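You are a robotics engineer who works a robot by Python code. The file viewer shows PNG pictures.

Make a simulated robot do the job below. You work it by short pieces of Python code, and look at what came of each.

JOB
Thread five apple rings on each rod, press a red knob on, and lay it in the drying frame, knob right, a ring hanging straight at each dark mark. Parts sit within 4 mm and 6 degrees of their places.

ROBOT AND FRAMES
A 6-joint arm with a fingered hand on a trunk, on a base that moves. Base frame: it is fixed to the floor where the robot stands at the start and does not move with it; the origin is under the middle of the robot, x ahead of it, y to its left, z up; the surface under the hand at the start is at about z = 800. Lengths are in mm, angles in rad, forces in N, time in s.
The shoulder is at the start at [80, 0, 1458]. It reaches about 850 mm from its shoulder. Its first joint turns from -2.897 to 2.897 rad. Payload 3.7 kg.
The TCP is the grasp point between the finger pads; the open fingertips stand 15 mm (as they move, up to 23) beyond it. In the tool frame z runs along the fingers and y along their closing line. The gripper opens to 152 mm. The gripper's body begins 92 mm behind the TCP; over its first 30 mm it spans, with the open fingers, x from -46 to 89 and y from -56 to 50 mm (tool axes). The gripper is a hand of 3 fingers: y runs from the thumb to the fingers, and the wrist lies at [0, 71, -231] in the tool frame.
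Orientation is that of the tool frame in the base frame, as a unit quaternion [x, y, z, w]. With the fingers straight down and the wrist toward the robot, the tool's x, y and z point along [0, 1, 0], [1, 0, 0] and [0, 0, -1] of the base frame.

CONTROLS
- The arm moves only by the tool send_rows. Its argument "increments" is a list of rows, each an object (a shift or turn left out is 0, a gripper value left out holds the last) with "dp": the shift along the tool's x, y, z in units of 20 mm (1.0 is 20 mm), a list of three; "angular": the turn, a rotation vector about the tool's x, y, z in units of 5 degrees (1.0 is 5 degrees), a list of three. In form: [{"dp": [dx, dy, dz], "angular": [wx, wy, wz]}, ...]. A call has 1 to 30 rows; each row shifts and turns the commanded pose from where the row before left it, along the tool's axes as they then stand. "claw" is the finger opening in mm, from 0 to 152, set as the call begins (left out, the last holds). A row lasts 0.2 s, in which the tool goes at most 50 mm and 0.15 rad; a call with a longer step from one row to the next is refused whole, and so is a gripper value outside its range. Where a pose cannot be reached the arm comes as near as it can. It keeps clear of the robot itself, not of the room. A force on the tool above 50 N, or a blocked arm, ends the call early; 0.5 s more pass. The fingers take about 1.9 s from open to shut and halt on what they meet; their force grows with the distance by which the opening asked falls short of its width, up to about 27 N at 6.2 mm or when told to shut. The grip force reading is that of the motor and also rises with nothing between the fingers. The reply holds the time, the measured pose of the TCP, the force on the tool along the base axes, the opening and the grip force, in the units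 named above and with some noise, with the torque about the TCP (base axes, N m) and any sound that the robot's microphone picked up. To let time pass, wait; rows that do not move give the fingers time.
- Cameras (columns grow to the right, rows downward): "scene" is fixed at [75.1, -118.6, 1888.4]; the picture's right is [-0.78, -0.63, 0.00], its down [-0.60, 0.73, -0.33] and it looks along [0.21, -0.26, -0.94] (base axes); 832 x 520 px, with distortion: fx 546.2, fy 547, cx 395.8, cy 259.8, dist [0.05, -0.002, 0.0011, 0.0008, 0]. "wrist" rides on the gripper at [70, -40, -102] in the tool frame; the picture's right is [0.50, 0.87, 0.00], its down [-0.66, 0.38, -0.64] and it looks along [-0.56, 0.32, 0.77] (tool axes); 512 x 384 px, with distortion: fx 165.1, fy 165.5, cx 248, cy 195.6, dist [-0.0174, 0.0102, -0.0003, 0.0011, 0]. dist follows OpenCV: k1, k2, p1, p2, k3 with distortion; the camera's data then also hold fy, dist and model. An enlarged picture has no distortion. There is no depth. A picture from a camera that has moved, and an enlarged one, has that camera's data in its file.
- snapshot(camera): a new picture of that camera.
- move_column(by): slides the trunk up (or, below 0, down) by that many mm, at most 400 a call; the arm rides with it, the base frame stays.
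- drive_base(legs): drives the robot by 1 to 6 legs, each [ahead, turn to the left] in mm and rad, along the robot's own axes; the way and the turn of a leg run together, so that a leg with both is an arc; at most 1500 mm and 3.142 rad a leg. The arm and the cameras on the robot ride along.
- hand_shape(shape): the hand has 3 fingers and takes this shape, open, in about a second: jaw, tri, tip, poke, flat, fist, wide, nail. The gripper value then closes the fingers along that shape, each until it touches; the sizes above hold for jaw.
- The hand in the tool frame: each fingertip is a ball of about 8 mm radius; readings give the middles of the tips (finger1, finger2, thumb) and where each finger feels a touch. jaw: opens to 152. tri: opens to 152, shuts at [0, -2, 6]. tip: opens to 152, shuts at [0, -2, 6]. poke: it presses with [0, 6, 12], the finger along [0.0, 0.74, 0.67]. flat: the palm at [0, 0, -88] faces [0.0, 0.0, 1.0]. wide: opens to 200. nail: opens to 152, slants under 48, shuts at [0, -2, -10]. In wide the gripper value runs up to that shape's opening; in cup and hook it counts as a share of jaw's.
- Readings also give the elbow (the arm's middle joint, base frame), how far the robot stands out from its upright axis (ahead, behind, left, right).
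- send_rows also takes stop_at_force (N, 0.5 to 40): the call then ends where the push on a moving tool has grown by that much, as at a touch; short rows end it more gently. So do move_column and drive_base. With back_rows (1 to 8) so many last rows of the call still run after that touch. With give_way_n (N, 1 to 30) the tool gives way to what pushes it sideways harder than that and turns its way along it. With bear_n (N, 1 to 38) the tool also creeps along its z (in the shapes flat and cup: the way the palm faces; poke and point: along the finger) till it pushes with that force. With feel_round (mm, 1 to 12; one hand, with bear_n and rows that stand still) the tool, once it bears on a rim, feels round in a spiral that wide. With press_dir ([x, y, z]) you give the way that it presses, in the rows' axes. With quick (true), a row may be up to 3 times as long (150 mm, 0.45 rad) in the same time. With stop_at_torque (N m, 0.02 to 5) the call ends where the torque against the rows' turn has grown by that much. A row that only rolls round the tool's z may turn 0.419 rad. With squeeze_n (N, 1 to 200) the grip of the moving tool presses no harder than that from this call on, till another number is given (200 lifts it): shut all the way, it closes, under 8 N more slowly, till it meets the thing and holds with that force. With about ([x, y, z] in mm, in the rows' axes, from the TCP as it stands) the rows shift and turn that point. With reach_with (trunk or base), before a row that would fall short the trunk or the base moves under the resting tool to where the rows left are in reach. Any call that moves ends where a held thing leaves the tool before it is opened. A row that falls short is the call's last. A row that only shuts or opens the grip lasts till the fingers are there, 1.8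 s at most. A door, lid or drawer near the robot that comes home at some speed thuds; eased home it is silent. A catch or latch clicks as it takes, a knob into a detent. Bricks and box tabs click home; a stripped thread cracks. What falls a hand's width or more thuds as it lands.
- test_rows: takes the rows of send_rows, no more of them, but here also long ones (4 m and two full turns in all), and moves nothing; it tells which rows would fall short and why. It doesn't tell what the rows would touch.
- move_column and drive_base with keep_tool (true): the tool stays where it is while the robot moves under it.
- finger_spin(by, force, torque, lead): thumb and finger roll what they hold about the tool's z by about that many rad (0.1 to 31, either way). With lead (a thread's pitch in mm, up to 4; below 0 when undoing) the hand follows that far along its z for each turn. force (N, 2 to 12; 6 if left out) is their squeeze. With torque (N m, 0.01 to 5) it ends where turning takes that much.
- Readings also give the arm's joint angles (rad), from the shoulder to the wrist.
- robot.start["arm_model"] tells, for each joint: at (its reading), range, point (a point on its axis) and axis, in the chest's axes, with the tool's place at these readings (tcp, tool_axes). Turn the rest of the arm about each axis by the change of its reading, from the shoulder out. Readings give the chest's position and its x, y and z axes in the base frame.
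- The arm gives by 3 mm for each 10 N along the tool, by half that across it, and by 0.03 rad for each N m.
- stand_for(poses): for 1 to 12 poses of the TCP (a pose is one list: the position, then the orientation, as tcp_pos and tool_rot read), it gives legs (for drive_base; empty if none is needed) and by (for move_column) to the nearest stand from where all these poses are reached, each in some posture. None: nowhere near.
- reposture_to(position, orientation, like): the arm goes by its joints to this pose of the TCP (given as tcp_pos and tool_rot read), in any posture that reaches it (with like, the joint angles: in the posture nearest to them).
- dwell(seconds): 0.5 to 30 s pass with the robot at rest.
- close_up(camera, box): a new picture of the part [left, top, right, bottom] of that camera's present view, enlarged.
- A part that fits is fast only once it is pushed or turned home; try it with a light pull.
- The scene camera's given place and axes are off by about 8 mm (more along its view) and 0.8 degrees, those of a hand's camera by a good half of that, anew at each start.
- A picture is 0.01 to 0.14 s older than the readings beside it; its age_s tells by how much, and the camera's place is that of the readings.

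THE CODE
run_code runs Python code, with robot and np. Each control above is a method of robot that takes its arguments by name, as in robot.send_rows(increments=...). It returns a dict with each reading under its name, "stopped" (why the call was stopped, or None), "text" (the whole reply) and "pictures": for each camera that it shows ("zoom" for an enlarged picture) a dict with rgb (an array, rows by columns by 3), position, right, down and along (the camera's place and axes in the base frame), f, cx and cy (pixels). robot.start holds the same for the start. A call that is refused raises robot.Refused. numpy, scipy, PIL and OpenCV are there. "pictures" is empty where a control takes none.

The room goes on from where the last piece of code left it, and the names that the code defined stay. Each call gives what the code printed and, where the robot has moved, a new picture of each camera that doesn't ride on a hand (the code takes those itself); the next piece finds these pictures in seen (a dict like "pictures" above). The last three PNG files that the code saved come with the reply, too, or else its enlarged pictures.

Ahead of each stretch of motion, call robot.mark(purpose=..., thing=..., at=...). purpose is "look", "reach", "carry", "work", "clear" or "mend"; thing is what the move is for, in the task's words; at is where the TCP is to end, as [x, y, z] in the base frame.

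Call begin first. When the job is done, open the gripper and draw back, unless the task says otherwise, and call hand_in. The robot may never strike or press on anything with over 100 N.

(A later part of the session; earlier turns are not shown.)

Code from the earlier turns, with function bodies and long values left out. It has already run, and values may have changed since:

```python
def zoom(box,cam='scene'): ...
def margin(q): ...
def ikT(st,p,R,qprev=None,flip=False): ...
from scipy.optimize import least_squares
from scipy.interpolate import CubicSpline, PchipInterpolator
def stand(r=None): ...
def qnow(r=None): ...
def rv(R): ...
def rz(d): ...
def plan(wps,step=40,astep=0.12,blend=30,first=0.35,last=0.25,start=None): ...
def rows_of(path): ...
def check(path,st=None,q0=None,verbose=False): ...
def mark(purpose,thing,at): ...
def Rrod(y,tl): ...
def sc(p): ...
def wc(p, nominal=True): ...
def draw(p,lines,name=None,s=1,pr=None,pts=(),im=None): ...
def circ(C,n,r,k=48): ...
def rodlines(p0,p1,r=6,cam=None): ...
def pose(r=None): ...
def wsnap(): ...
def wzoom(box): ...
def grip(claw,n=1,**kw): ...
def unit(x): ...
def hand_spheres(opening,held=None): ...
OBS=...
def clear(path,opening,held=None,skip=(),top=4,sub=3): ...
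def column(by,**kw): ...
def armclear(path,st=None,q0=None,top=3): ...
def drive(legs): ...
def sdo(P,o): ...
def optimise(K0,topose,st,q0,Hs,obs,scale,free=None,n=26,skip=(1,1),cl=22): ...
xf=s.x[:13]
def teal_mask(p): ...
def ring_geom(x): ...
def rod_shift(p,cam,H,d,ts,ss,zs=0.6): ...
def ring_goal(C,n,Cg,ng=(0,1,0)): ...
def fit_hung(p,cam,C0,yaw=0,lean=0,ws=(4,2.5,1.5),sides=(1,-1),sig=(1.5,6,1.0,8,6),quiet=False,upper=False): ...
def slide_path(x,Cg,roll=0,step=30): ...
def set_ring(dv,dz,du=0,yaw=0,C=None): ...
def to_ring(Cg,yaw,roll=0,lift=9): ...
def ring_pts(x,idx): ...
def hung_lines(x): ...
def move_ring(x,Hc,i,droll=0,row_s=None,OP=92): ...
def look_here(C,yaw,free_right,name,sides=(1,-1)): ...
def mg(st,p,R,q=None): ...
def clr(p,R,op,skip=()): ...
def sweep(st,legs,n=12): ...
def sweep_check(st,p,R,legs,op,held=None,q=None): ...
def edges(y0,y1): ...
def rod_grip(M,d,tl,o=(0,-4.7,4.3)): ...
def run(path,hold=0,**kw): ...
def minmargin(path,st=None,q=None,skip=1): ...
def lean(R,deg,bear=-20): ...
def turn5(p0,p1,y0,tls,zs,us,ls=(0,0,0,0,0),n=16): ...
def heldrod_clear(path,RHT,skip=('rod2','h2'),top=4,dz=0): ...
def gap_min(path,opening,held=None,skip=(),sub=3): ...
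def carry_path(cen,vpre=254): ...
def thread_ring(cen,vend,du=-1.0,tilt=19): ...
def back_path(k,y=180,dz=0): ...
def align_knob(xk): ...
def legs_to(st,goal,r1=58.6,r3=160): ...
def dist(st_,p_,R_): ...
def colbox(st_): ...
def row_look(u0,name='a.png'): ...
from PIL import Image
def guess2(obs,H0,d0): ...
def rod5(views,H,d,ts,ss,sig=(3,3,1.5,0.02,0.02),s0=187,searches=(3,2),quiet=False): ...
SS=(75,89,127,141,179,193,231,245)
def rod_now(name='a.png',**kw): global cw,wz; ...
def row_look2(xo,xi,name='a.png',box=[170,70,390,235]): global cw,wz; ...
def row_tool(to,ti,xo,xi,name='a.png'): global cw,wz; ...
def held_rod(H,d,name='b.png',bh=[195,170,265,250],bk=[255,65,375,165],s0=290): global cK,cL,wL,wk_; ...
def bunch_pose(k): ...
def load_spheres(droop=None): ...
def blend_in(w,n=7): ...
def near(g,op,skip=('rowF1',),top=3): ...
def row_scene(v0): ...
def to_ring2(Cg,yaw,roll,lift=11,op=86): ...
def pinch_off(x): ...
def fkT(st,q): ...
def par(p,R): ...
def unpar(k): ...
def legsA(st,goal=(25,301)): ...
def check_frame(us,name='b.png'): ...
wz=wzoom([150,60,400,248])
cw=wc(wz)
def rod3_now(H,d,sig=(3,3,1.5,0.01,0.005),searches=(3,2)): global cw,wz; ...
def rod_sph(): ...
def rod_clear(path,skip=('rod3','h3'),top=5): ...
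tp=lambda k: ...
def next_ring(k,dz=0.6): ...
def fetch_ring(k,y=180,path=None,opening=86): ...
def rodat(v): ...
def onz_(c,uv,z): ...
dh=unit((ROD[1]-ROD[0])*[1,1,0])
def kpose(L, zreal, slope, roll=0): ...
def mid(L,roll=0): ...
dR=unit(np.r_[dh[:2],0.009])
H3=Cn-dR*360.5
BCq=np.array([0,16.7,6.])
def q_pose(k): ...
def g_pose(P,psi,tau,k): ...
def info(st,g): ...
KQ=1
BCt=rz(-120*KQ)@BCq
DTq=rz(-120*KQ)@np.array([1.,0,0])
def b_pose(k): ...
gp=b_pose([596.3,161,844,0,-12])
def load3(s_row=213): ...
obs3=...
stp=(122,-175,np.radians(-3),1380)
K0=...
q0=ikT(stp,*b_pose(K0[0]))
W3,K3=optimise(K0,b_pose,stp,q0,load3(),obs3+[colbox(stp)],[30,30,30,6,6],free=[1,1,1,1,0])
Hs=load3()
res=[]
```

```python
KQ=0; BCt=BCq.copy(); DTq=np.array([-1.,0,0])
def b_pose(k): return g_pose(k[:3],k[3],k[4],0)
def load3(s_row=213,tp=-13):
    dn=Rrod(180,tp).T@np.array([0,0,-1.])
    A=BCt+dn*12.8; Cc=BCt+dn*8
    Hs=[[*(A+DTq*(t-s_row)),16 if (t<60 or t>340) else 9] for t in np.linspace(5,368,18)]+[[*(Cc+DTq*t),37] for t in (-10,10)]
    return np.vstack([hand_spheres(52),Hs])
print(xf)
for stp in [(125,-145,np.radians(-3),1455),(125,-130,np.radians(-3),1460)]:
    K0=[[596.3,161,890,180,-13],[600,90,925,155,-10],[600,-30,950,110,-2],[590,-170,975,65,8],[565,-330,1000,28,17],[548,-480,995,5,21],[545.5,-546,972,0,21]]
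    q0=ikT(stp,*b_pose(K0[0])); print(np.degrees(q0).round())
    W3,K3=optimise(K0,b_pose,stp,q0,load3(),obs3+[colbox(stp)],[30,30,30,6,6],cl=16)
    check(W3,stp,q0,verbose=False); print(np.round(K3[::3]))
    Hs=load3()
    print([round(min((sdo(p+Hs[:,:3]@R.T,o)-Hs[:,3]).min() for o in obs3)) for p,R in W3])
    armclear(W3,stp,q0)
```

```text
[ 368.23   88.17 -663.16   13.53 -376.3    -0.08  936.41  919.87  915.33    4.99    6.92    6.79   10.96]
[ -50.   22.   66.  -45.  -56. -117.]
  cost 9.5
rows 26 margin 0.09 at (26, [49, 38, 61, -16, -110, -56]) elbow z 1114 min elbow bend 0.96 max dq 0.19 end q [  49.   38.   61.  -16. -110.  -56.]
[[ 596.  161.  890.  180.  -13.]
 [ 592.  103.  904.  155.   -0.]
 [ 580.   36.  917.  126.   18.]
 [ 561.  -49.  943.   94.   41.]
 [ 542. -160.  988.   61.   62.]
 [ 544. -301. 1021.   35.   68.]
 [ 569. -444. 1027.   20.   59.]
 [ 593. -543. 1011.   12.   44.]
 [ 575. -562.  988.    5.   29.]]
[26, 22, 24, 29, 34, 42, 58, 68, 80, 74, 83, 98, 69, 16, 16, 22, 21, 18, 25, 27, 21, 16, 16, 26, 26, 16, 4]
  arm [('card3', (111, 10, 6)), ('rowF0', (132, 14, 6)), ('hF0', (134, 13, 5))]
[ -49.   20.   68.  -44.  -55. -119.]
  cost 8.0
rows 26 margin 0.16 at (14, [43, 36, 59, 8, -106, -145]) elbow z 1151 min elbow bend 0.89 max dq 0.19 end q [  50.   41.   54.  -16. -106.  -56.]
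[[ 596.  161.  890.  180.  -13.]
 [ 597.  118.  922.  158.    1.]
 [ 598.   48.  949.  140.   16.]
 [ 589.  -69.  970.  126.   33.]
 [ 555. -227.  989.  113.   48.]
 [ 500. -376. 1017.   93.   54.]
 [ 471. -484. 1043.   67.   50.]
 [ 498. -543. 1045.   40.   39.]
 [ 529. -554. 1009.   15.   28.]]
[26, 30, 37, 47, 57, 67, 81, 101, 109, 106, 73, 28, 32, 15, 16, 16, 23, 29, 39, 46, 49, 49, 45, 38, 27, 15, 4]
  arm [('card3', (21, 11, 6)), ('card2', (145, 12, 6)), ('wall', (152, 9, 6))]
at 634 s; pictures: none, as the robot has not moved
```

```python
for stp in [(125,-145,np.radians(-3),1460),(125,-130,np.radians(-3),1465),(140,-130,np.radians(-3),1470)]:
  for tf in (21,):
    K0=[[596.3,161,890,180,-13],[600,90,925,160,-10],[600,-50,950,135,-4],[570,-220,985,110,4],[530,-390,1015,75,12],[520,-520,1015,30,19],[545.5,-546,975,0,tf]]
    q0=ikT(stp,*b_pose(K0[0])); print(np.degrees(q0).round())
    W3,K3=optimise(K0,b_pose,stp,q0,load3(),obs3+[colbox(stp)],[30,30,30,6,6],cl=14,free=[1,1,1,1,0])
    check(W3,stp,q0,verbose=False); print(np.round(K3[::3]))
    Hs=load3()
    print([round(min((sdo(p+Hs[:,:3]@R.T,o)-Hs[:,3]).min() for o in obs3)) for p,R in W3])
    print([mg(stp,*w_) for w_ in W3],max(dist(stp,*w_) for w_ in W3))
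    armclear(W3,stp,q0)
```

```text
[ -50.   22.   65.  -46.  -55. -116.]
  cost 5.3
rows 26 margin 0.10 at (26, [49, 38, 60, -16, -109, -56]) elbow z 1122 min elbow bend 0.98 max dq 0.20 end q [  49.   38.   60.  -16. -109.  -56.]
[[ 596.  161.  890.  180.  -13.]
 [ 587.   83.  917.  166.  -11.]
 [ 573.   -2.  945.  151.   -8.]
 [ 551. -100.  974.  135.   -3.]
 [ 525. -211. 1000.  117.    2.]
 [ 505. -330. 1020.   97.    8.]
 [ 502. -448. 1027.   74.   13.]
 [ 519. -540. 1016.   49.   18.]
 [ 537. -560.  993.   20.   21.]]
[26, 25, 33, 42, 56, 77, 86, 96, 95, 85, 85, 73, 63, 59, 52, 14, 14, 16, 18, 18, 16, 14, 17, 20, 19, 14, 6]
[0.97, 0.96, 0.87, 0.79, 0.71, 0.64, 0.57, 0.51, 0.45, 0.39, 0.35, 0.3, 0.26, 0.23, 0.2, 0.18, 0.16, 0.16, 0.17, 0.2, 0.23, 0.26, 0.27, 0.26, 0.21, 0.15, 0.1] 566
  arm [('card3', (124, 26, 6)), ('hF0', (166, 17, 2)), ('rodF0', (174, 17, 2))]
[ -49.   20.   67.  -45.  -54. -118.]
  cost 4.2
rows 26 margin 0.16 at (19, [45, 29, 86, -25, -106, -115]) elbow z 1124 min elbow bend 0.94 max dq 0.17 end q [  50.   41.   54.  -16. -105.  -56.]
[[ 596.  161.  890.  180.  -13.]
 [ 571.   53.  926.  162.  -11.]
 [ 546.  -54.  959.  144.   -8.]
 [ 524. -159.  989.  126.   -3.]
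 [ 507. -259. 1012.  107.    2.]
 [ 501. -354. 1022.   87.    8.]
 [ 508. -435. 1022.   66.   13.]
 [ 523. -494. 1014.   43.   18.]
 [ 538. -530.  993.   18.   21.]]
[26, 27, 39, 57, 82, 90, 98, 88, 89, 78, 69, 67, 67, 48, 14, 14, 15, 15, 15, 14, 14, 16, 22, 28, 21, 14, 6]
[0.95, 0.93, 0.84, 0.74, 0.66, 0.59, 0.52, 0.47, 0.42, 0.37, 0.33, 0.29, 0.25, 0.22, 0.2, 0.18, 0.17, 0.16, 0.16, 0.16, 0.16, 0.16, 0.16, 0.16, 0.16, 0.16, 0.17] 571
  arm [('card3', (124, 26, 6)), ('hF0', (176, 17, 2)), ('rodF0', (185, 17, 2))]
[ -50.   18.   69.  -46.  -55. -116.]
  cost 4.2
rows 26 margin 0.16 at (26, [52, 39, 57, -16, -106, -58]) elbow z 1127 min elbow bend 0.99 max dq 0.17 end q [  52.   39.   57.  -16. -106.  -58.]
[[ 596.  161.  890.  180.  -13.]
 [ 570.   54.  923.  162.  -11.]
 [ 545.  -52.  955.  145.   -8.]
 [ 524. -156.  984.  126.   -3.]
 [ 507. -257. 1008.  108.    2.]
 [ 501. -351. 1022.   88.    8.]
 [ 508. -433. 1024.   67.   13.]
 [ 525. -495. 1014.   44.   18.]
 [ 539. -531.  993.   18.   21.]]
[26, 26, 37, 54, 79, 86, 97, 87, 88, 76, 67, 64, 64, 50, 14, 14, 14, 15, 16, 15, 14, 14, 20, 28, 21, 14, 6]
[0.97, 0.93, 0.83, 0.74, 0.66, 0.59, 0.54, 0.48, 0.44, 0.4, 0.36, 0.32, 0.28, 0.25, 0.22, 0.19, 0.18, 0.16, 0.16, 0.16, 0.16, 0.17, 0.17, 0.17, 0.16, 0.16, 0.16] 565
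  arm [('card3', (124, 26, 6)), ('hF0', (177, 17, 2)), ('rodF0', (185, 17, 2))]
at 634 s; pictures: none, as the robot has not moved
```

```python
stp=(125,-130,np.radians(-3),1465)
gp=b_pose([596.3,161,844,180,-13]); qp=ikT(stp,*gp); print(np.degrees(qp).round())
p,R=pose(); bk=(p+dh*30+[0,0,6],R); qb=ikT(stand(),*bk,qnow()); print(np.degrees(qb).round(),margin(qb))
stA=(*stand()[:3],1465)
def legs4(st,goal,r3=120,s4=65):
    def L(x): return [(-x[0],-90-np.degrees(st[2])),(x[1],0),(r3*np.radians(90+goal[2]),90+goal[2]),(s4,0)]
    f=lambda x:np.array(sweep(st,L(x))[-1][:2])-goal[:2]
    return L(least_squares(f,[92,400]).x)
LG=legs4(stA,np.array([152,-113,0.])); print(LG,np.round(sweep(stA,LG)[12][:2]))
for qd in ([-15,15,85,-55,-55,15],[-10,10,85,-50,-60,15],[0,5,90,-50,-60,15],[-10,10,95,-50,-60,15]):
    qt=np.radians(qd); pt,Rt=fkT(stA,qt)[:2]; print(qd,pt.round(),Rt[:,2].round(2))
    sweep_check(stA,pt,Rt,LG,86,q=qt)
```

```text
[ -49.   23.   51.  -53.  -46. -105.]
[-33.  38.  35. -62. -75. 160.] 0.21396179070154098
[(np.float64(-97.003033179753), np.float64(-89.8927023605455)), (np.float64(351.25060774860816), 0), (np.float64(188.49555921538757), np.float64(90.0)), (65, 0)] [-33. 358.]
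[-15, 15, 85, -55, -55, 15] [ 714.  333. 1137.] [ 0.99 -0.07  0.15]
  sweep [('card3', (-7, 33)), ('wall', (1, 48)), ('rowF1', (64, 30)), ('rowF0', (67, 28))] legs 22 end [ 152. -113.] -0.0
[-10, 10, 85, -50, -60, 15] [ 676.  265. 1064.] [ 0.98 -0.21 -0.02]
  sweep [('card3', (5, 34)), ('rowF1', (10, 31)), ('rowF0', (14, 29)), ('card2', (27, 34))] legs 22 end [ 152. -113.] -0.0
[0, 5, 90, -50, -60, 15] [ 632.  167. 1057.] [ 0.93 -0.38 -0.02]
  sweep [('rowF0', (4, 31)), ('rowF1', (5, 32)), ('railL', (22, 33)), ('hF1', (23, 32))] legs 22 end [ 152. -113.] -0.0
[-10, 10, 95, -50, -60, 15] [ 681.  266. 1145.] [ 0.97 -0.21  0.14]
  sweep [('card3', (1, 34)), ('wall', (27, 48)), ('rowF0', (75, 29)), ('rowF1', (77, 31))] legs 22 end [ 152. -113.] -0.0
at 634 s; pictures: none, as the robot has not moved
```

```python
for qd in ([-35,15,80,-58,-62,20],[-40,15,80,-58,-62,20],[-40,10,85,-58,-65,20],[-42,5,90,-50,-75,20],[-38,15,75,-58,-70,50]):
    qt=np.radians(qd); pt,Rt=fkT(stA,qt)[:2]; print(qd,pt.round(),Rt[:,2].round(2),'after drive',fkT(stp,qt)[0].round())
    sweep_check(stA,pt,Rt,LG,86,q=qt)
for r3,s4 in ((120,65),(100,95),(110,90)):
    L_=legs4(stA,np.array([152,-113,0.]),r3,s4); print(np.round(L_,1).tolist()); sweep_check(stA,pt,Rt,L_,86,q=qt)
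L_=legs_to(stA,(128,-205,0)); sweep_check(stA,pt,Rt,L_,86,q=qt)
```

```text
[-35, 15, 80, -58, -62, 20] [ 663.  502. 1094.] [0.99 0.14 0.06] after drive [ 769.   44. 1094.]
  sweep [('rowF0', (29, 27)), ('rowF1', (33, 28)), ('card3', (39, 31)), ('railL', (48, 29))] legs 22 end [ 152. -113.] -0.0
[-40, 15, 80, -58, -62, 20] [ 643.  550. 1094.] [0.97 0.23 0.06] after drive [ 751.   92. 1094.]
  sweep [('rowF0', (31, 26)), ('card3', (34, 31)), ('rowF1', (43, 27)), ('hF1', (45, 28))] legs 22 end [ 152. -113.] -0.0
[-40, 10, 85, -58, -65, 20] [ 620.  521. 1079.] [0.98 0.18 0.03] after drive [ 727.   64. 1079.]
  sweep [('rowF0', (19, 27)), ('hF0', (32, 27)), ('railL', (36, 28)), ('hF1', (38, 29))] legs 22 end [ 152. -113.] -0.0
[-42, 5, 90, -50, -75, 20] [ 577.  492. 1030.] [ 0.99  0.09 -0.14] after drive [ 683.   38. 1030.]
  sweep [('railL', (11, 27)), ('hF0', (13, 28)), ('rowF0', (17, 28)), ('rodF0', (20, 28))] legs 22 end [ 152. -113.] -0.0
[-38, 15, 75, -58, -70, 50] [ 638.  458. 1071.] [ 0.97 -0.19  0.11] after drive [ 741.    1. 1071.]
  sweep [('rowF0', (16, 27)), ('rowF1', (21, 28)), ('hF1', (30, 28)), ('railL', (33, 28))] legs 22 end [ 152. -113.] -0.0
[[-97.0, -89.9], [351.3, 0.0], [188.5, 90.0], [65.0, 0.0]]
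  sweep [('rowF0', (16, 27)), ('rowF1', (21, 28)), ('hF1', (30, 28)), ('railL', (33, 28))] legs 22 end [ 152. -113.] -0.0
[[-112.7, -89.9], [381.3, 0.0], [157.1, 90.0], [95.0, 0.0]]
  sweep [('rowF0', (13, 27)), ('rowF1', (20, 28)), ('hF1', (32, 29)), ('railL', (35, 29))] legs 22 end [ 152. -113.] -0.0
[[-120.6, -89.9], [376.3, 0.0], [172.8, 90.0], [90.0, 0.0]]
  sweep [('rowF0', (13, 27)), ('rowF1', (23, 28)), ('hF1', (31, 29)), ('railL', (34, 28))] legs 22 end [ 152. -113.] -0.0
  sweep [('card3', (-4, 32)), ('rowF1', (13, 28)), ('rowF0', (17, 27)), ('card2', (28, 32))] legs 22 end [ 128. -205.] -0.0
at 634 s; pictures: none, as the robot has not moved
```

```python
p,R=pose()
path=plan([(p+dh*26+[0,0,2],R),(p+dh*34+[-25,0,55],R)],step=30,blend=10,first=0.4,last=0.35); qe=check(path)
pe=path[-1][0]+[0,0,1465-stand()[3]]
sweep_check(stA,pe,R,LG,60,q=qe)
mark('clear','red knob',path[-1][0])
r=grip(44)
r=run(path,claw=60.)
z1=zoom([70,225,290,362]); c1=sc(z1)
draw(z1,rodlines(H3,H3+dR*364,6,c1)+[circ(H3,dR,14),circ(H3+dR*349,dR,14)]+[circ(H3+dR*s_,dR,6) for s_ in SS],'a.png',1.4); print(H3)
```

```text
rows 5 margin 0.25 at (2, [-33, 37, 39, -62, -76, 158]) elbow z 980 min elbow bend 0.69 max dq 0.23 end q [-36.  30.  63. -59. -86. 144.]
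  sweep [('card3', (61, 32)), ('wall', (78, 48)), ('rowF0', (86, 28)), ('rowF1', (89, 29))] legs 22 end [ 152. -113.] -0.0
t 634.9 p [594.87 316.29 830.41] z [ 0.13 -0.99 -0.1 ] y [-0.73 -0.17  0.66] F [-0.24 -0.21  0.  ] M [-0.01  0.03  0.01] gap 42.3 grip 0.0 stopped None
   mean force: [0.04, 0.34, 0.22]
   tips [[24.7, 14.6, 6.2], [-25.4, 15.5, 6.2], [0.7, -29.5, 6.0]]
t 636.4 p [569.37 350.9  885.12] z [ 0.13 -0.99 -0.11] y [-0.73 -0.17  0.66] F [-0.29 -0.34  0.  ] M [-0.01 -0.    0.01] gap 59.9 grip 0.1 stopped None
   err [ 0.12  1.06 -0.49] [ 0.04 -0.01 -0.26]
[598.84 -51.72 829.43]
at 636 s; pictures: scene, a.png
```

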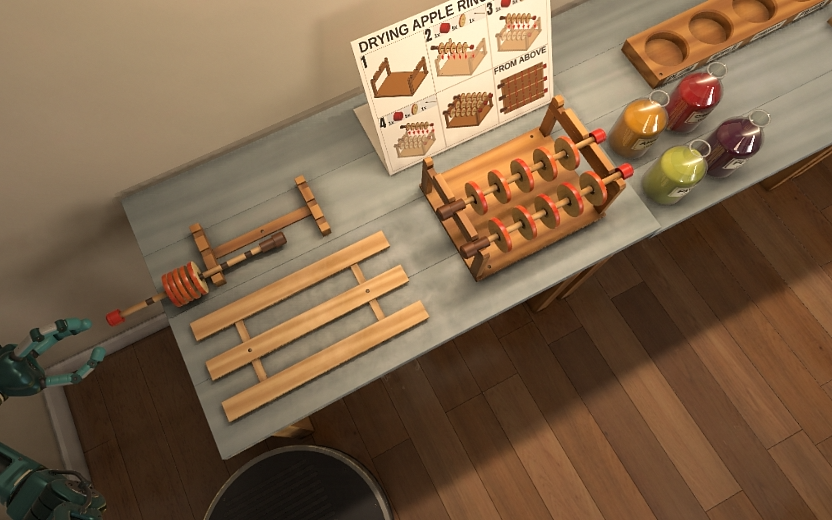

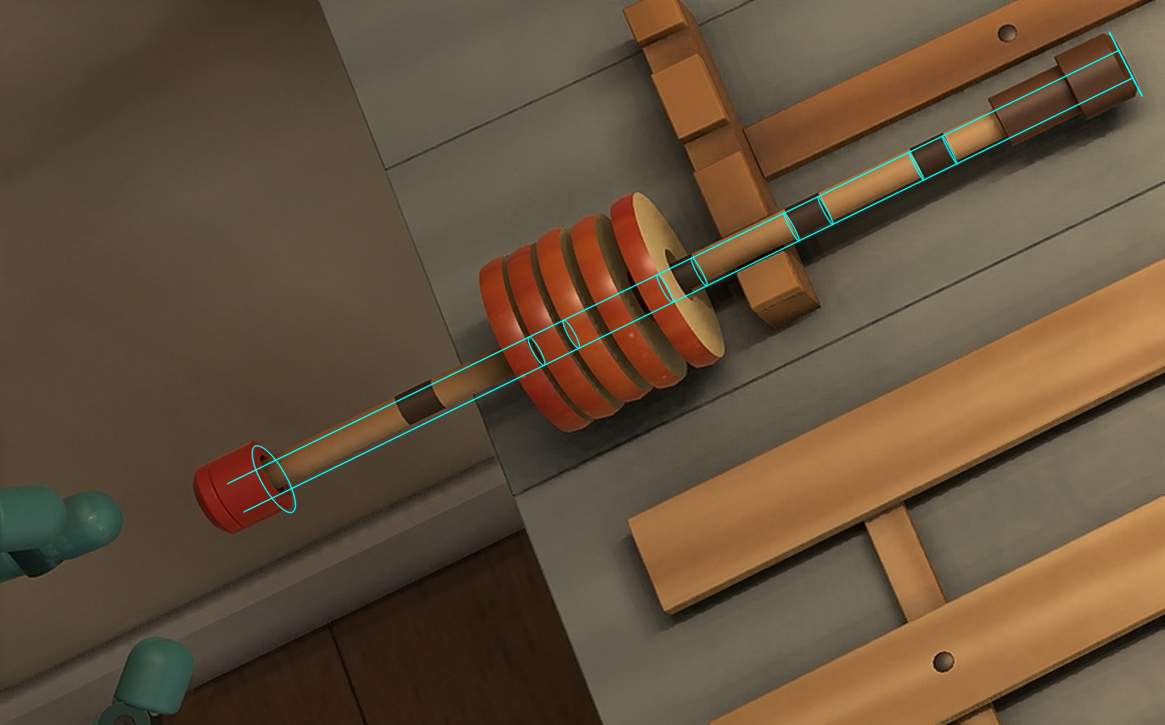

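```python
H3=np.array([598.8,-51.7,824.5]); d3=unit([-0.012,1,0.034])
OBS['work']=('c',H3,H3+d3*373,6); OBS['wh']=('c',H3,H3+d3*54,14); OBS['wk']=('c',H3+d3*349,H3+d3*373,14); OBS['bunch']=('c',np.array([596.5,133.5,835.8]),np.array([596.2,195,835.8]),35.5)
p,R=pose()
mark('reach','row of apple rings on the third rod',[596,161,844])
r=column(1465-stand()[3])
LG=legs4(stand(),np.array([152,-113,0.])); print(np.round(LG,1)); sweep_check(stand(),*pose(),LG,60,q=qnow())
r=drive(LG)
```

```text
t 639.4 p [ 568.84  351.18 1090.4 ] z [ 0.13 -0.99 -0.11] y [-0.73 -0.17  0.66] F [0.41 0.07 0.4 ] M [ 0.   -0.01  0.01] gap 59.9 grip 0.1 stopped None
   stand [  27.87  297.32   -0.   1465.8 ]
[[-95.7 -89.9]
 [351.3   0. ]
 [188.5  90. ]
 [ 65.    0. ]]
  sweep [('card3', (60, 32)), ('wall', (77, 48)), ('rowF0', (85, 28)), ('rowF1', (88, 29))] legs 22 end [ 152. -113.] 0.0
t 650.5 p [ 697.89  -36.14 1089.21] z [ 0.15 -0.98 -0.1 ] y [-0.73 -0.18  0.66] F [ 0.49 -0.88 -0.6 ] M [ 0.   -0.01 -0.01] gap 59.9 grip 0.0 stopped None
   stand [ 159.9 -101.1] 1.1 1464.4999999999998
at 650 s; pictures: scene
```

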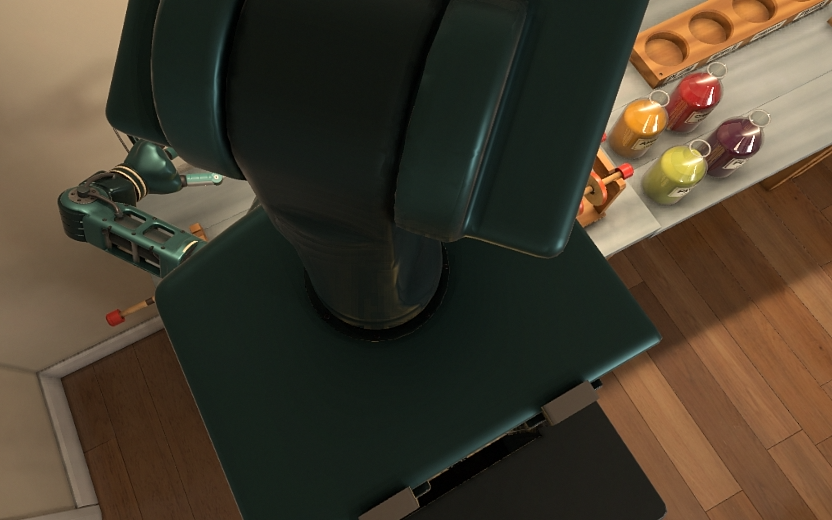

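```python
st=stand()
for zc in (1464.5,1440,1420):
    s_=(*st[:3],zc)
    print(zc,info(s_,b_pose([596.3,161,844,180,-13])),[(tf,info(s_,b_pose([545.5,-546,936,0,tf])),info(s_,b_pose([545.5,-546,973,0,tf]))) for tf in (15,21,26)])
XS=[]
for v in (138,152,167,179.4,190.2):
    x=fit_hung(z1,c1,np.array([596,v,835.8]),lean=0,yaw=0,ws=(3,2,1.5),sig=(2,3,0.4,6,3)); XS.append(x)
H3,d3=rod5([(z1,c1)],H3,d3,np.r_[58:72:2,92:124:3,144:170:3,262:280:3,300:345:3],(75,89,127,141,283,297),sig=(0.6,3,3,0.006,0.03),s0=200)
L=[]
for x in XS: L+=hung_lines(x)
draw(z1,L+rodlines(H3,H3+d3*364,6,c1)+[circ(H3,d3,14),circ(H3+d3*349,d3,14)]+[circ(H3+d3*s_,d3,6) for s_ in SS],'a.png',1.6)
```

```text
1464.5 (1.05, 541, -111) [(15, None, (0.24, 591, -58)), (21, (0.42, 597, -57), (0.24, 580, -60)), (26, (0.43, 590, -60), (0.26, 572, -62))]
1440 (0.96, 523, -117) [(15, (0.3, 597, -56), (0.13, 581, -60)), (21, (0.29, 585, -59), (0.14, 570, -62)), (26, (0.31, 578, -61), (0.16, 562, -63))]
1420 (0.89, 508, -121) [(15, (0.2, 588, -58), (0.06, 574, -62)), (21, (0.21, 577, -61), (0.07, 562, -63)), (26, (0.23, 569, -62), (0.1, 554, -64))]
  ring [596.9 138.  835.8] yaw 0.4 lean -0.4 n 125 inl 0.92
  ring [595.8 153.9 835.8] yaw 0.5 lean -0.7 n 99 inl 0.68
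  ring [597.  167.  835.8] yaw 0.7 lean -1.3 n 105 inl 0.6
  ring [596.1 178.9 835.8] yaw 0.7 lean -1.3 n 111 inl 0.63
  ring [596.3 190.3 835.8] yaw 0.5 lean 0.6 n 104 inl 0.64
  rod H [603. -52. 822.] d [-0.02  1.    0.05] M [598.1 147.7 831.1] n [(93, 30)] inl 0.91 | in tool [-254.3 -131.3 -168.8] [ 0.04 -0.14 -0.99]
at 650 s; pictures: a.png
```

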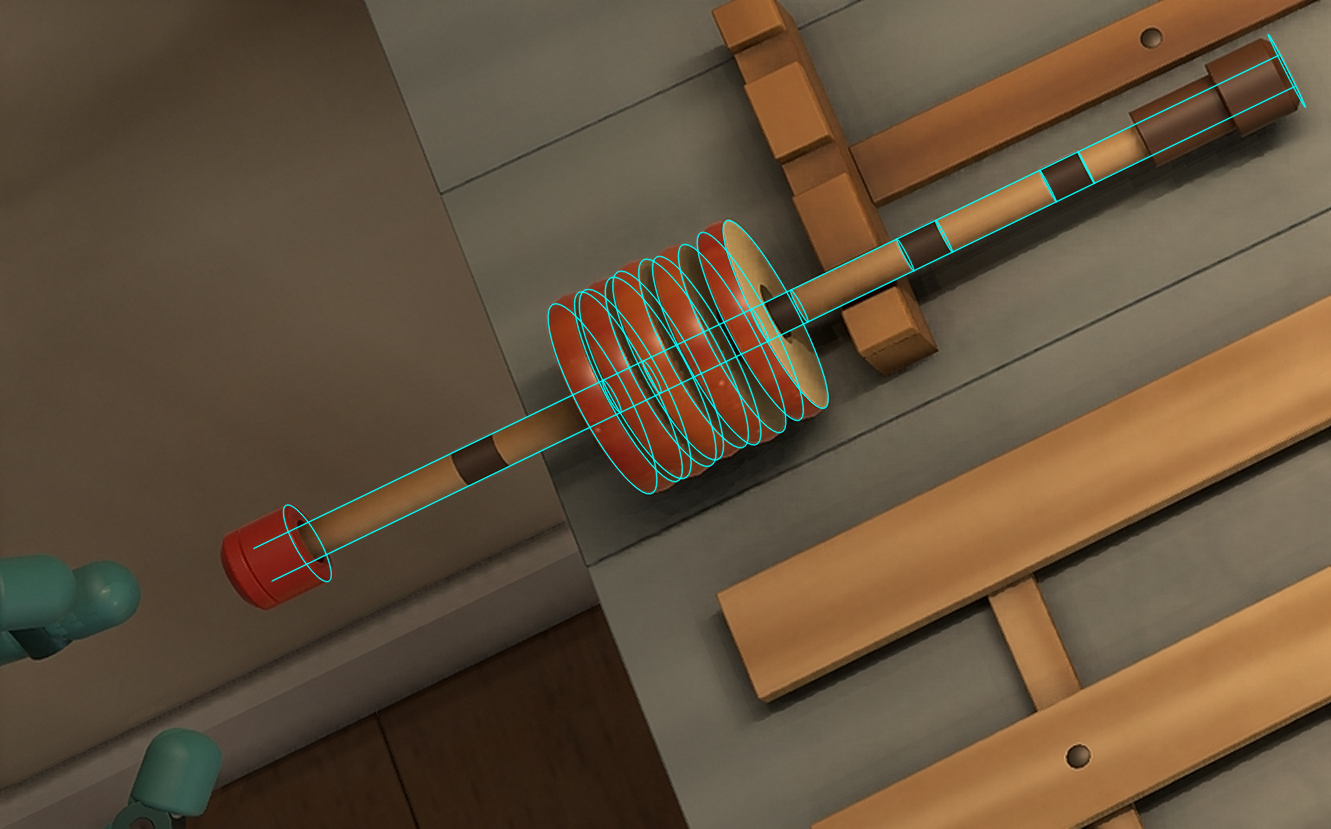

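```python
st2=(*st[:3],1446.)
TP=-13
PV=161.0
gpre=b_pose([596.8,PV,888,180,TP]); qpre=ikT(st2,*gpre); q0=qnow(); print(np.degrees(q0).round(),np.degrees(qpre).round())
def jpath(st_,qs,step=44,astep=0.143,first=0.35,last=0.2):
    qs=np.array(qs); cs=CubicSpline(np.linspace(0,1,len(qs)),qs,bc_type='natural'); t=np.linspace(0,1,400); F=[fkT(st_,q) for q in cs(t)]
    ds=np.array([max(np.linalg.norm(b[0]-a[0])/step,np.linalg.norm(rv(a[1].T@b[1]))/astep) for a,b in zip(F[:-1],F[1:])]); s=np.r_[0,np.cumsum(ds)]; L=s[-1]
    for n in range(1,400):
        v=np.minimum(1,np.minimum(first+0.35*np.arange(n),last+0.3*np.arange(n)[::-1]))
        if v.sum()>=L: break
    ss=np.r_[0,np.cumsum(v)]*L/v.sum()
    return [fkT(st_,q) for q in cs(np.interp(ss,s,t))]
for dq in ([0,0,0,0,0,0],[0,-5,0,0,0,0],[0,-8,5,0,0,0]):
    qm=(q0+qpre)/2+np.radians(dq)
    pth=jpath(st2,[q0,qm,qpre]); print(dq,len(pth)); print(np.array([p_[0] for p_ in pth[::4]]).round()); clear(pth,88,top=4); armclear(pth,st2,q0)
print(fkT(stand(),q0)[0]-pose()[0])
```

```text
[-36.  30.  62. -59. -86. 145.] [ -45.   11.   85.  -41.  -60. -124.]
[0, 0, 0, 0, 0, 0] 37
[[ 699.  -36. 1072.]
 [ 728.  -20. 1085.]
 [ 765.   21. 1088.]
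 [ 786.   79. 1073.]
 [ 783.  140. 1042.]
 [ 754.  190. 1002.]
 [ 709.  215.  959.]
 [ 661.  211.  924.]
 [ 624.  184.  902.]
 [ 612.  161.  897.]]
  clear [('bunch', (-0.0, 31, 0)), ('work', (33.6, 31, 0)), ('wall', (40.1, 11, 0)), ('barL', (45.0, 34, 0))]
  arm [('wall', (178, 0, 6)), ('bunch', (182, 23, 6)), ('work', (215, 22, 6))]
[0, -5, 0, 0, 0, 0] 37
[[ 699.  -36. 1072.]
 [ 720.  -26. 1075.]
 [ 748.    6. 1065.]
 [ 764.   56. 1038.]
 [ 757.  111.  999.]
 [ 728.  159.  958.]
 [ 686.  189.  923.]
 [ 644.  194.  900.]
 [ 617.  177.  893.]
 [ 612.  161.  897.]]
  clear [('bunch', (-12.6, 29, 0)), ('work', (20.4, 29, 0)), ('barL', (40.1, 33, 0)), ('table', (57.5, 30, 0))]
  arm [('bunch', (154, 17, 6)), ('wall', (178, 0, 6)), ('work', (188, 18, 6))]
[0, -8, 5, 0, 0, 0] 37
[[ 699.  -36. 1072.]
 [ 718.  -28. 1075.]
 [ 743.    3. 1066.]
 [ 756.   51. 1041.]
 [ 747.  105. 1005.]
 [ 719.  153.  965.]
 [ 678.  183.  930.]
 [ 639.  190.  905.]
 [ 615.  175.  895.]
 [ 612.  161.  897.]]
  clear [('bunch', (-8.9, 29, 0)), ('work', (24.2, 29, 0)), ('barL', (40.5, 33, 0)), ('table', (60.2, 30, 0))]
  arm [('bunch', (160, 16, 6)), ('wall', (178, 0, 6)), ('work', (194, 16, 6))]
[1.07 0.06 0.79]
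at 650 s; pictures: none, as the robot has not moved
```

```python
for dq1,dq2 in (([0,-6,8,0,0,0],[0,-1,8,0,0,0]),([0,-8,10,0,0,0],[0,-2,10,0,0,0]),([0,-8,10,0,0,0],[2,-1,12,0,0,0])):
    qs=[q0,q0+(qpre-q0)/3+np.radians(dq1),q0+(qpre-q0)*2/3+np.radians(dq2),qpre]
    pth=jpath(st2,qs,astep=0.19); print(len(pth)); print(np.array([p_[0] for p_ in pth[::3]]).round().tolist()); clear(pth,88,top=4); armclear(pth,st2,q0); check(pth,st2,q0)
```

```text
29
[[699.0, -36.0, 1072.0], [716.0, -29.0, 1077.0], [743.0, 1.0, 1078.0], [762.0, 54.0, 1070.0], [767.0, 122.0, 1060.0], [753.0, 186.0, 1044.0], [720.0, 223.0, 1012.0], [677.0, 225.0, 966.0], [636.0, 197.0, 923.0], [613.0, 164.0, 899.0]]
  clear [('bunch', (7.2, 26, 0)), ('work', (37.6, 27, 6)), ('barL', (46.5, 27, 0)), ('wall', (63.4, 9, 0))]
  arm [('wall', (178, 0, 6)), ('bunch', (182, 8, 6)), ('work', (215, 7, 6))]
rows 28 margin 0.52 at (1, [-36, 29, 63, -59, -85, 141]) elbow z 1117 min elbow bend 1.08 max dq 0.19 end q [ -45.   11.   85.  -41.  -60. -124.]
29
[[699.0, -36.0, 1072.0], [713.0, -32.0, 1075.0], [736.0, -4.0, 1073.0], [754.0, 47.0, 1065.0], [760.0, 116.0, 1059.0], [747.0, 182.0, 1046.0], [717.0, 221.0, 1017.0], [676.0, 224.0, 971.0], [636.0, 197.0, 925.0], [613.0, 164.0, 899.0]]
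  clear [('bunch', (7.7, 26, 0)), ('work', (37.6, 27, 6)), ('barL', (46.5, 27, 0)), ('wall', (71.8, 9, 0))]
  arm [('wall', (178, 0, 6)), ('bunch', (178, 7, 6)), ('work', (211, 7, 6))]
rows 28 margin 0.52 at (1, [-36, 29, 63, -59, -85, 141]) elbow z 1117 min elbow bend 1.08 max dq 0.19 end q [ -45.   11.   85.  -41.  -60. -124.]
29
[[699.0, -36.0, 1072.0], [712.0, -31.0, 1073.0], [734.0, -3.0, 1070.0], [753.0, 47.0, 1065.0], [765.0, 114.0, 1067.0], [759.0, 177.0, 1066.0], [732.0, 214.0, 1038.0], [689.0, 218.0, 986.0], [643.0, 194.0, 932.0], [614.0, 164.0, 900.0]]
  clear [('bunch', (9.2, 27, 6)), ('work', (37.6, 27, 6)), ('barL', (46.5, 27, 0)), ('wall', (69.6, 14, 6))]
  arm [('bunch', (176, 7, 6)), ('wall', (178, 0, 6)), ('work', (209, 7, 6))]
rows 28 margin 0.52 at (1, [-36, 29, 63, -59, -85, 141]) elbow z 1117 min elbow bend 1.08 max dq 0.20 end q [ -45.   11.   85.  -41.  -60. -124.]
at 650 s; pictures: none, as the robot has not moved
```

```python
mark('reach','row of apple rings on the third rod',[612,161,853])
r=column(1446-stand()[3])
st2=stand(); q0=qnow()
gpre=b_pose([596.8,PV,893,180,TP]); qpre=ikT(st2,*gpre)
qs=[q0,q0+(qpre-q0)/3+np.radians([0,-8,10,0,0,0]),q0+(qpre-q0)*2/3+np.radians([2,-1,12,0,0,0]),qpre]
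pth=jpath(st2,qs,astep=0.19); pth[0]=pose(); clear(pth,88,top=3); check(pth)
t=robot.test_rows(increments=rows_of(pth))['text']; print(t[:200])
if t.startswith('every') and len(pth)<=30:
    r=run(pth,hold=1,claw=88.,quick=True)
    w0=wsnap(); Image.fromarray(w0['rgb']).resize((1024,768),Image.LANCZOS).save('a.png')
```

```text
t 651.5 p [ 696.97  -36.08 1071.36] z [ 0.15 -0.98 -0.1 ] y [-0.73 -0.18  0.66] F [0.08 0.58 0.2 ] M [ 0.01  0.03 -0.02] gap 59.9 grip 0.0 stopped None
   stand [ 157.57 -102.58    0.02 1447.2 ]
  clear [('bunch', (13.4, 27, 6)), ('work', (42.5, 27, 6)), ('barL', (51.5, 27, 0))]
rows 28 margin 0.52 at (1, [-36, 29, 63, -59, -85, 141]) elbow z 1119 min elbow bend 1.06 max dq 0.20 end q [ -45.   11.   85.  -41.  -61. -125.]
every row is in reach
fingertips at the last pose, as now bent (base frame): [[595.0, -118.0, 892.0], [621.0, -58.0, 892.0], [659.0, -110.0, 905.0]]
t 657.7 p [611.27 160.69 902.69] z [ 0.22  0.   -0.98] y [-0.98 -0.   -0.22] F [-0.43  0.25 -0.3 ] M [ 0.01  0.   -0.01] gap 87.6 grip 0.1 stopped None
   err [-1.14 -0.52  0.61] [0.09 0.17 0.05]
at 658 s; pictures: scene, a.png
```

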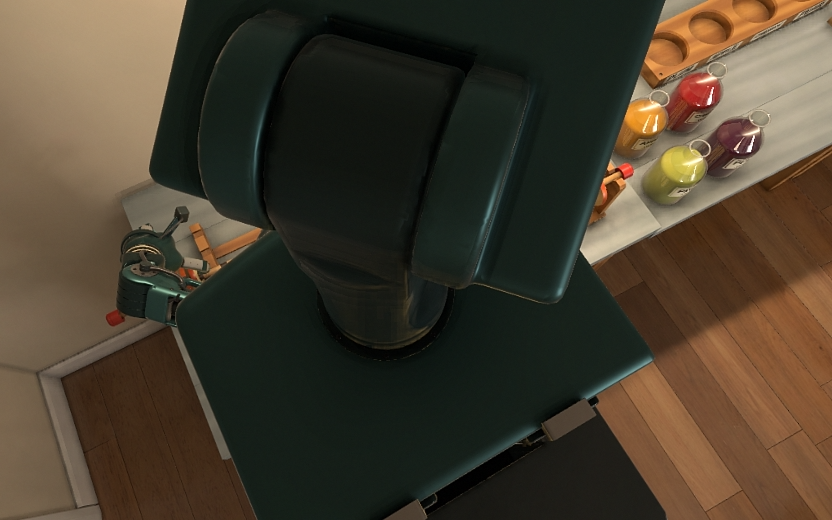

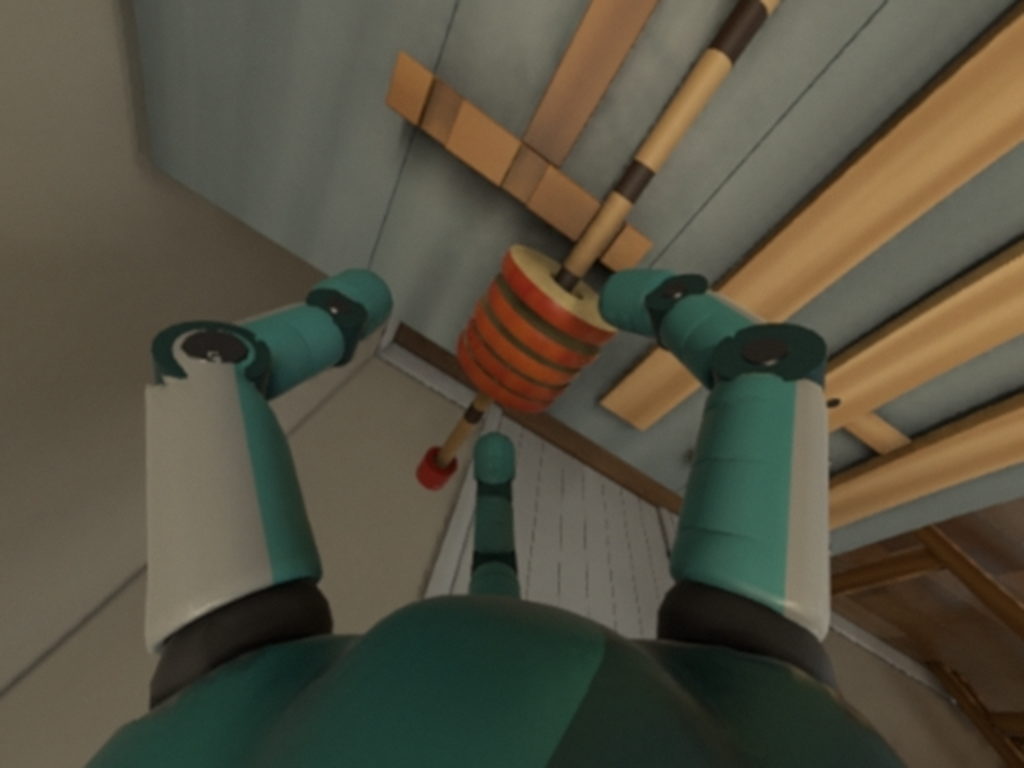

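```python
def row3(x1,x5,name='a.png',box=[205,100,345,215],sig=(4,4,3,6,4)):
    global wz,cw
    wz=wzoom(box); cw=wc(wz); p,R=pose()
    a=fit_hung(wz,cw,x1[:3],yaw=x1[3],lean=x1[4],sig=sig,ws=(4,3,2,1.5),sides=(1,-1))
    sh=a[:3]-x1[:3]
    b=fit_hung(wz,cw,x5[:3]+sh*[1,0,1],yaw=x5[3],lean=x5[4],sig=(2,3,1,4,3),ws=(3,2,1.5),sides=(1,),upper=True); print('  in tool',R.T@(a[:3]-p),R.T@(b[:3]-p))
    C,n,_,_=ring_geom(a)
    draw(wz,hung_lines(a)+hung_lines(b)+[circ(C-4.5*n,n,11)],name,2.0); return a,b
x1,x5=row3(XS[0],XS[4])
wL=wzoom([260,0,400,160]); cL=wc(wL); wK=wzoom([195,185,265,255]); cK=wc(wK)
Hw,dw=rod5([(wL,cL),(wK,cK)],H3+[-1.5,0,0.5],d3,np.r_[92:124:3,144:176:3,300:345:3],(75,89,127,141,179),sig=(3,3,3,0.01,0.02),s0=190)
draw(wL,rodlines(Hw,Hw+dw*364,6,cL)+[circ(Hw+dw*s_,dw,6) for s_ in SS],'b.png',1.5)
```

```text
ring [597.8 138.5 836.4] yaw 0.2 lean -0.2 n 104 inl 0.98
  ring [597.  190.2 835.7] yaw -0.4 lean -2.2 n 38 inl 1.0
  in tool [22.27 27.84 61.58] [-29.42  28.8   62.22]
  rod H [604.  -51.4 822.2] d [-0.03  1.    0.05] M [599.  138.3 831. ] n [(44, 22), (30, 0)] inl 0.8 | in tool [22.5 27.9 67.1] [-1.    0.01 -0.05]
at 658 s; pictures: a.png, b.png
```

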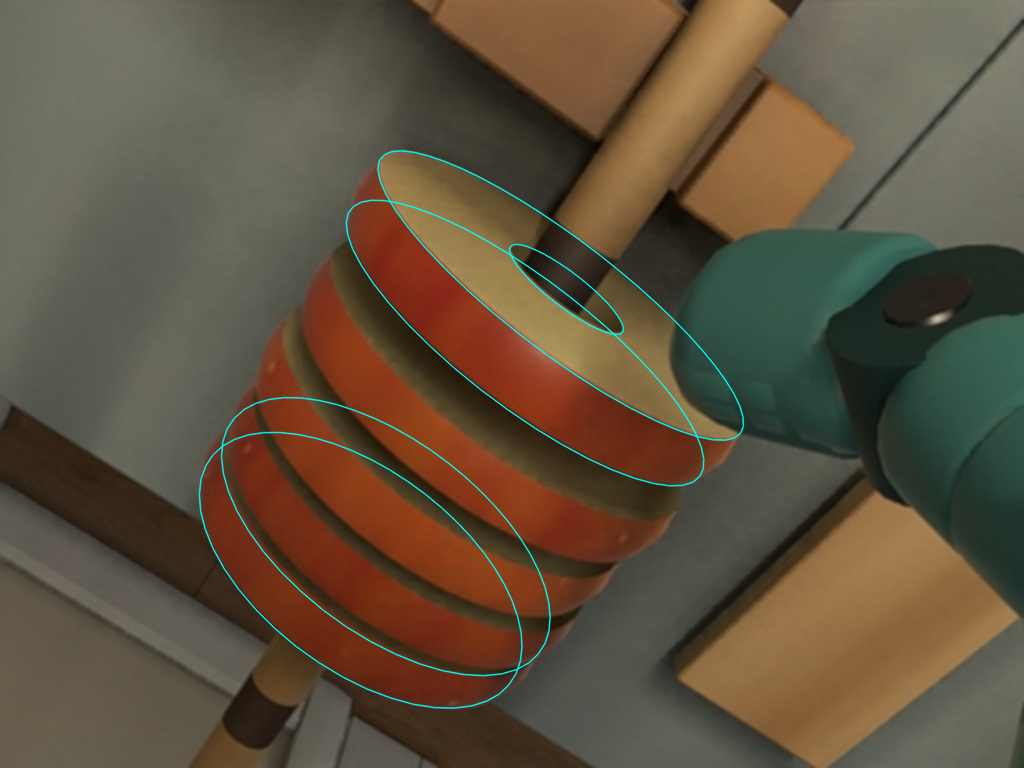

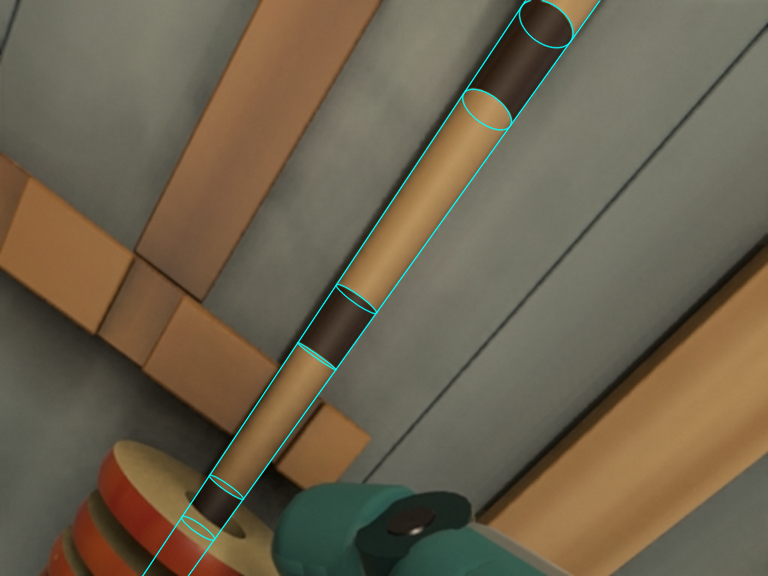

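```python
PP=np.array([597.6,161.5,844.5])
g=b_pose([*PP,180,TP])
path=plan([g],step=14,first=0.5,last=0.25); check(path); clear(path,88,top=4)
r=run(path,hold=1,stop_at_force=4)
p,R=pose(); print('pinch point',p+R@BCq)
x1,x5=row3(x1,x5,box=[165,70,355,240])
```

```text
rows 6 margin 0.84 at (1, [-45, 11, 84, -41, -60, -124]) elbow z 1119 min elbow bend 1.26 max dq 0.05 end q [ -45.   12.   72.  -46.  -53. -116.]
  clear [('work', (-3.9, 5, 6)), ('bunch', (1.6, 2, 6)), ('barL', (3.2, 5, 0)), ('table', (32.1, 5, 0))]
t 660.1 p [612.53 161.13 854.3 ] z [ 0.23 -0.   -0.97] y [-0.97 -0.   -0.23] F [-0.21  1.    1.  ] M [-0.    0.01  0.  ] gap 87.6 grip 0.0 stopped None
   err [ 0.01 -1.07  0.56] [-0.14 -0.25  0.1 ]
pinch point [597.65 161.08 844.63]
  ring [597.5 138.5 835.5] yaw 0.5 lean -0.2 n 115 inl 0.92
  ring [596.8 189.5 834.6] yaw -0.4 lean -2.7 n 24 inl 1.0
  in tool [22.58 18.98 14.85] [-28.4   19.78  15.5 ]
at 661 s; pictures: scene, a.png
```

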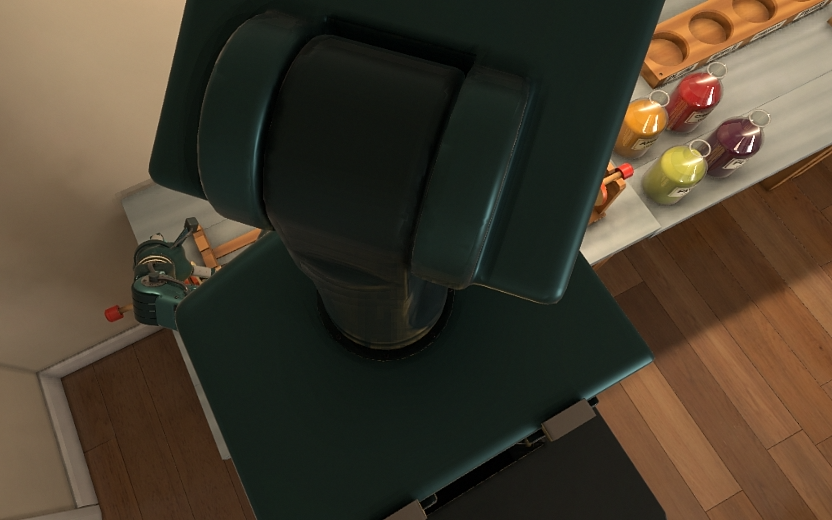

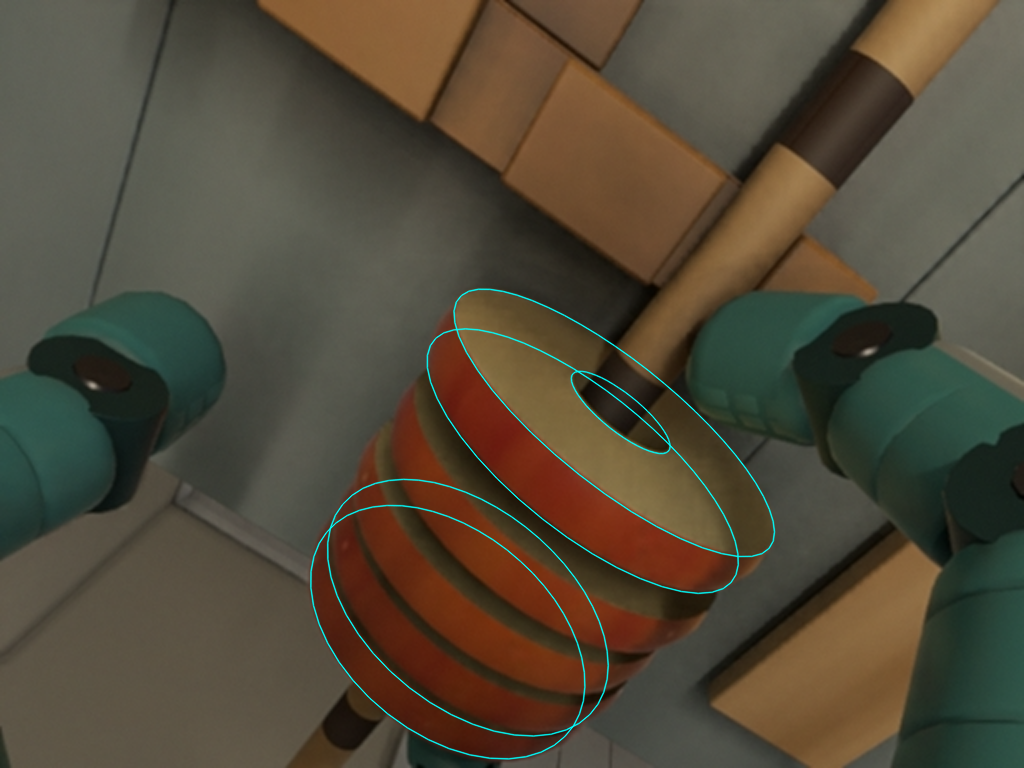

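```python
p,R=pose(); mark('work','row of apple rings',p+[0,0,-1.7])
r=run([(p,R),(p+[0,0,-1.7],R)],hold=3,claw=46.,squeeze_n=4)
print(r['fingertips'],r['finger_gap'])
p,R=pose(); print('pinch point',p+R@BCq)
x1n=x1.copy(); x1n[1]=143; x5n=x5.copy(); x5n[1]=179.5
x1n,x5n=row3(x1n,x5n,box=[165,70,355,240])
```

```text
t 661.9 p [612.18 160.81 852.94] z [ 0.23 -0.   -0.97] y [-0.97 -0.   -0.23] F [-1.48 -0.09  0.7 ] M [-0.05  0.06  0.  ] gap 52.4 grip 4.0 stopped None
   mean force: [-1.32, 0.17, 2.19] | touch: [[27.1, 16.2, 11.8], [-24.3, 16.8, 6.9], -]
   err [-0.99 -0.89  0.96] [-0.04 -0.   -0.1 ]
[[29.9, 17.5, 4.1], [-29.3, 17.7, 5.1], [0.2, -28.9, 5.3]] 52.4
pinch point [597.3  160.79 843.27]
  ring [601.4 143.4 834.9] yaw -0.1 lean 3.2 n 90 inl 0.97
  ring [603.3 180.7 834.4] yaw -0.5 lean 3.4 n 25 inl 0.93
  in tool [17.36 14.59 15.11] [-19.91  12.84  15.91]
at 662 s; pictures: scene, a.png
```

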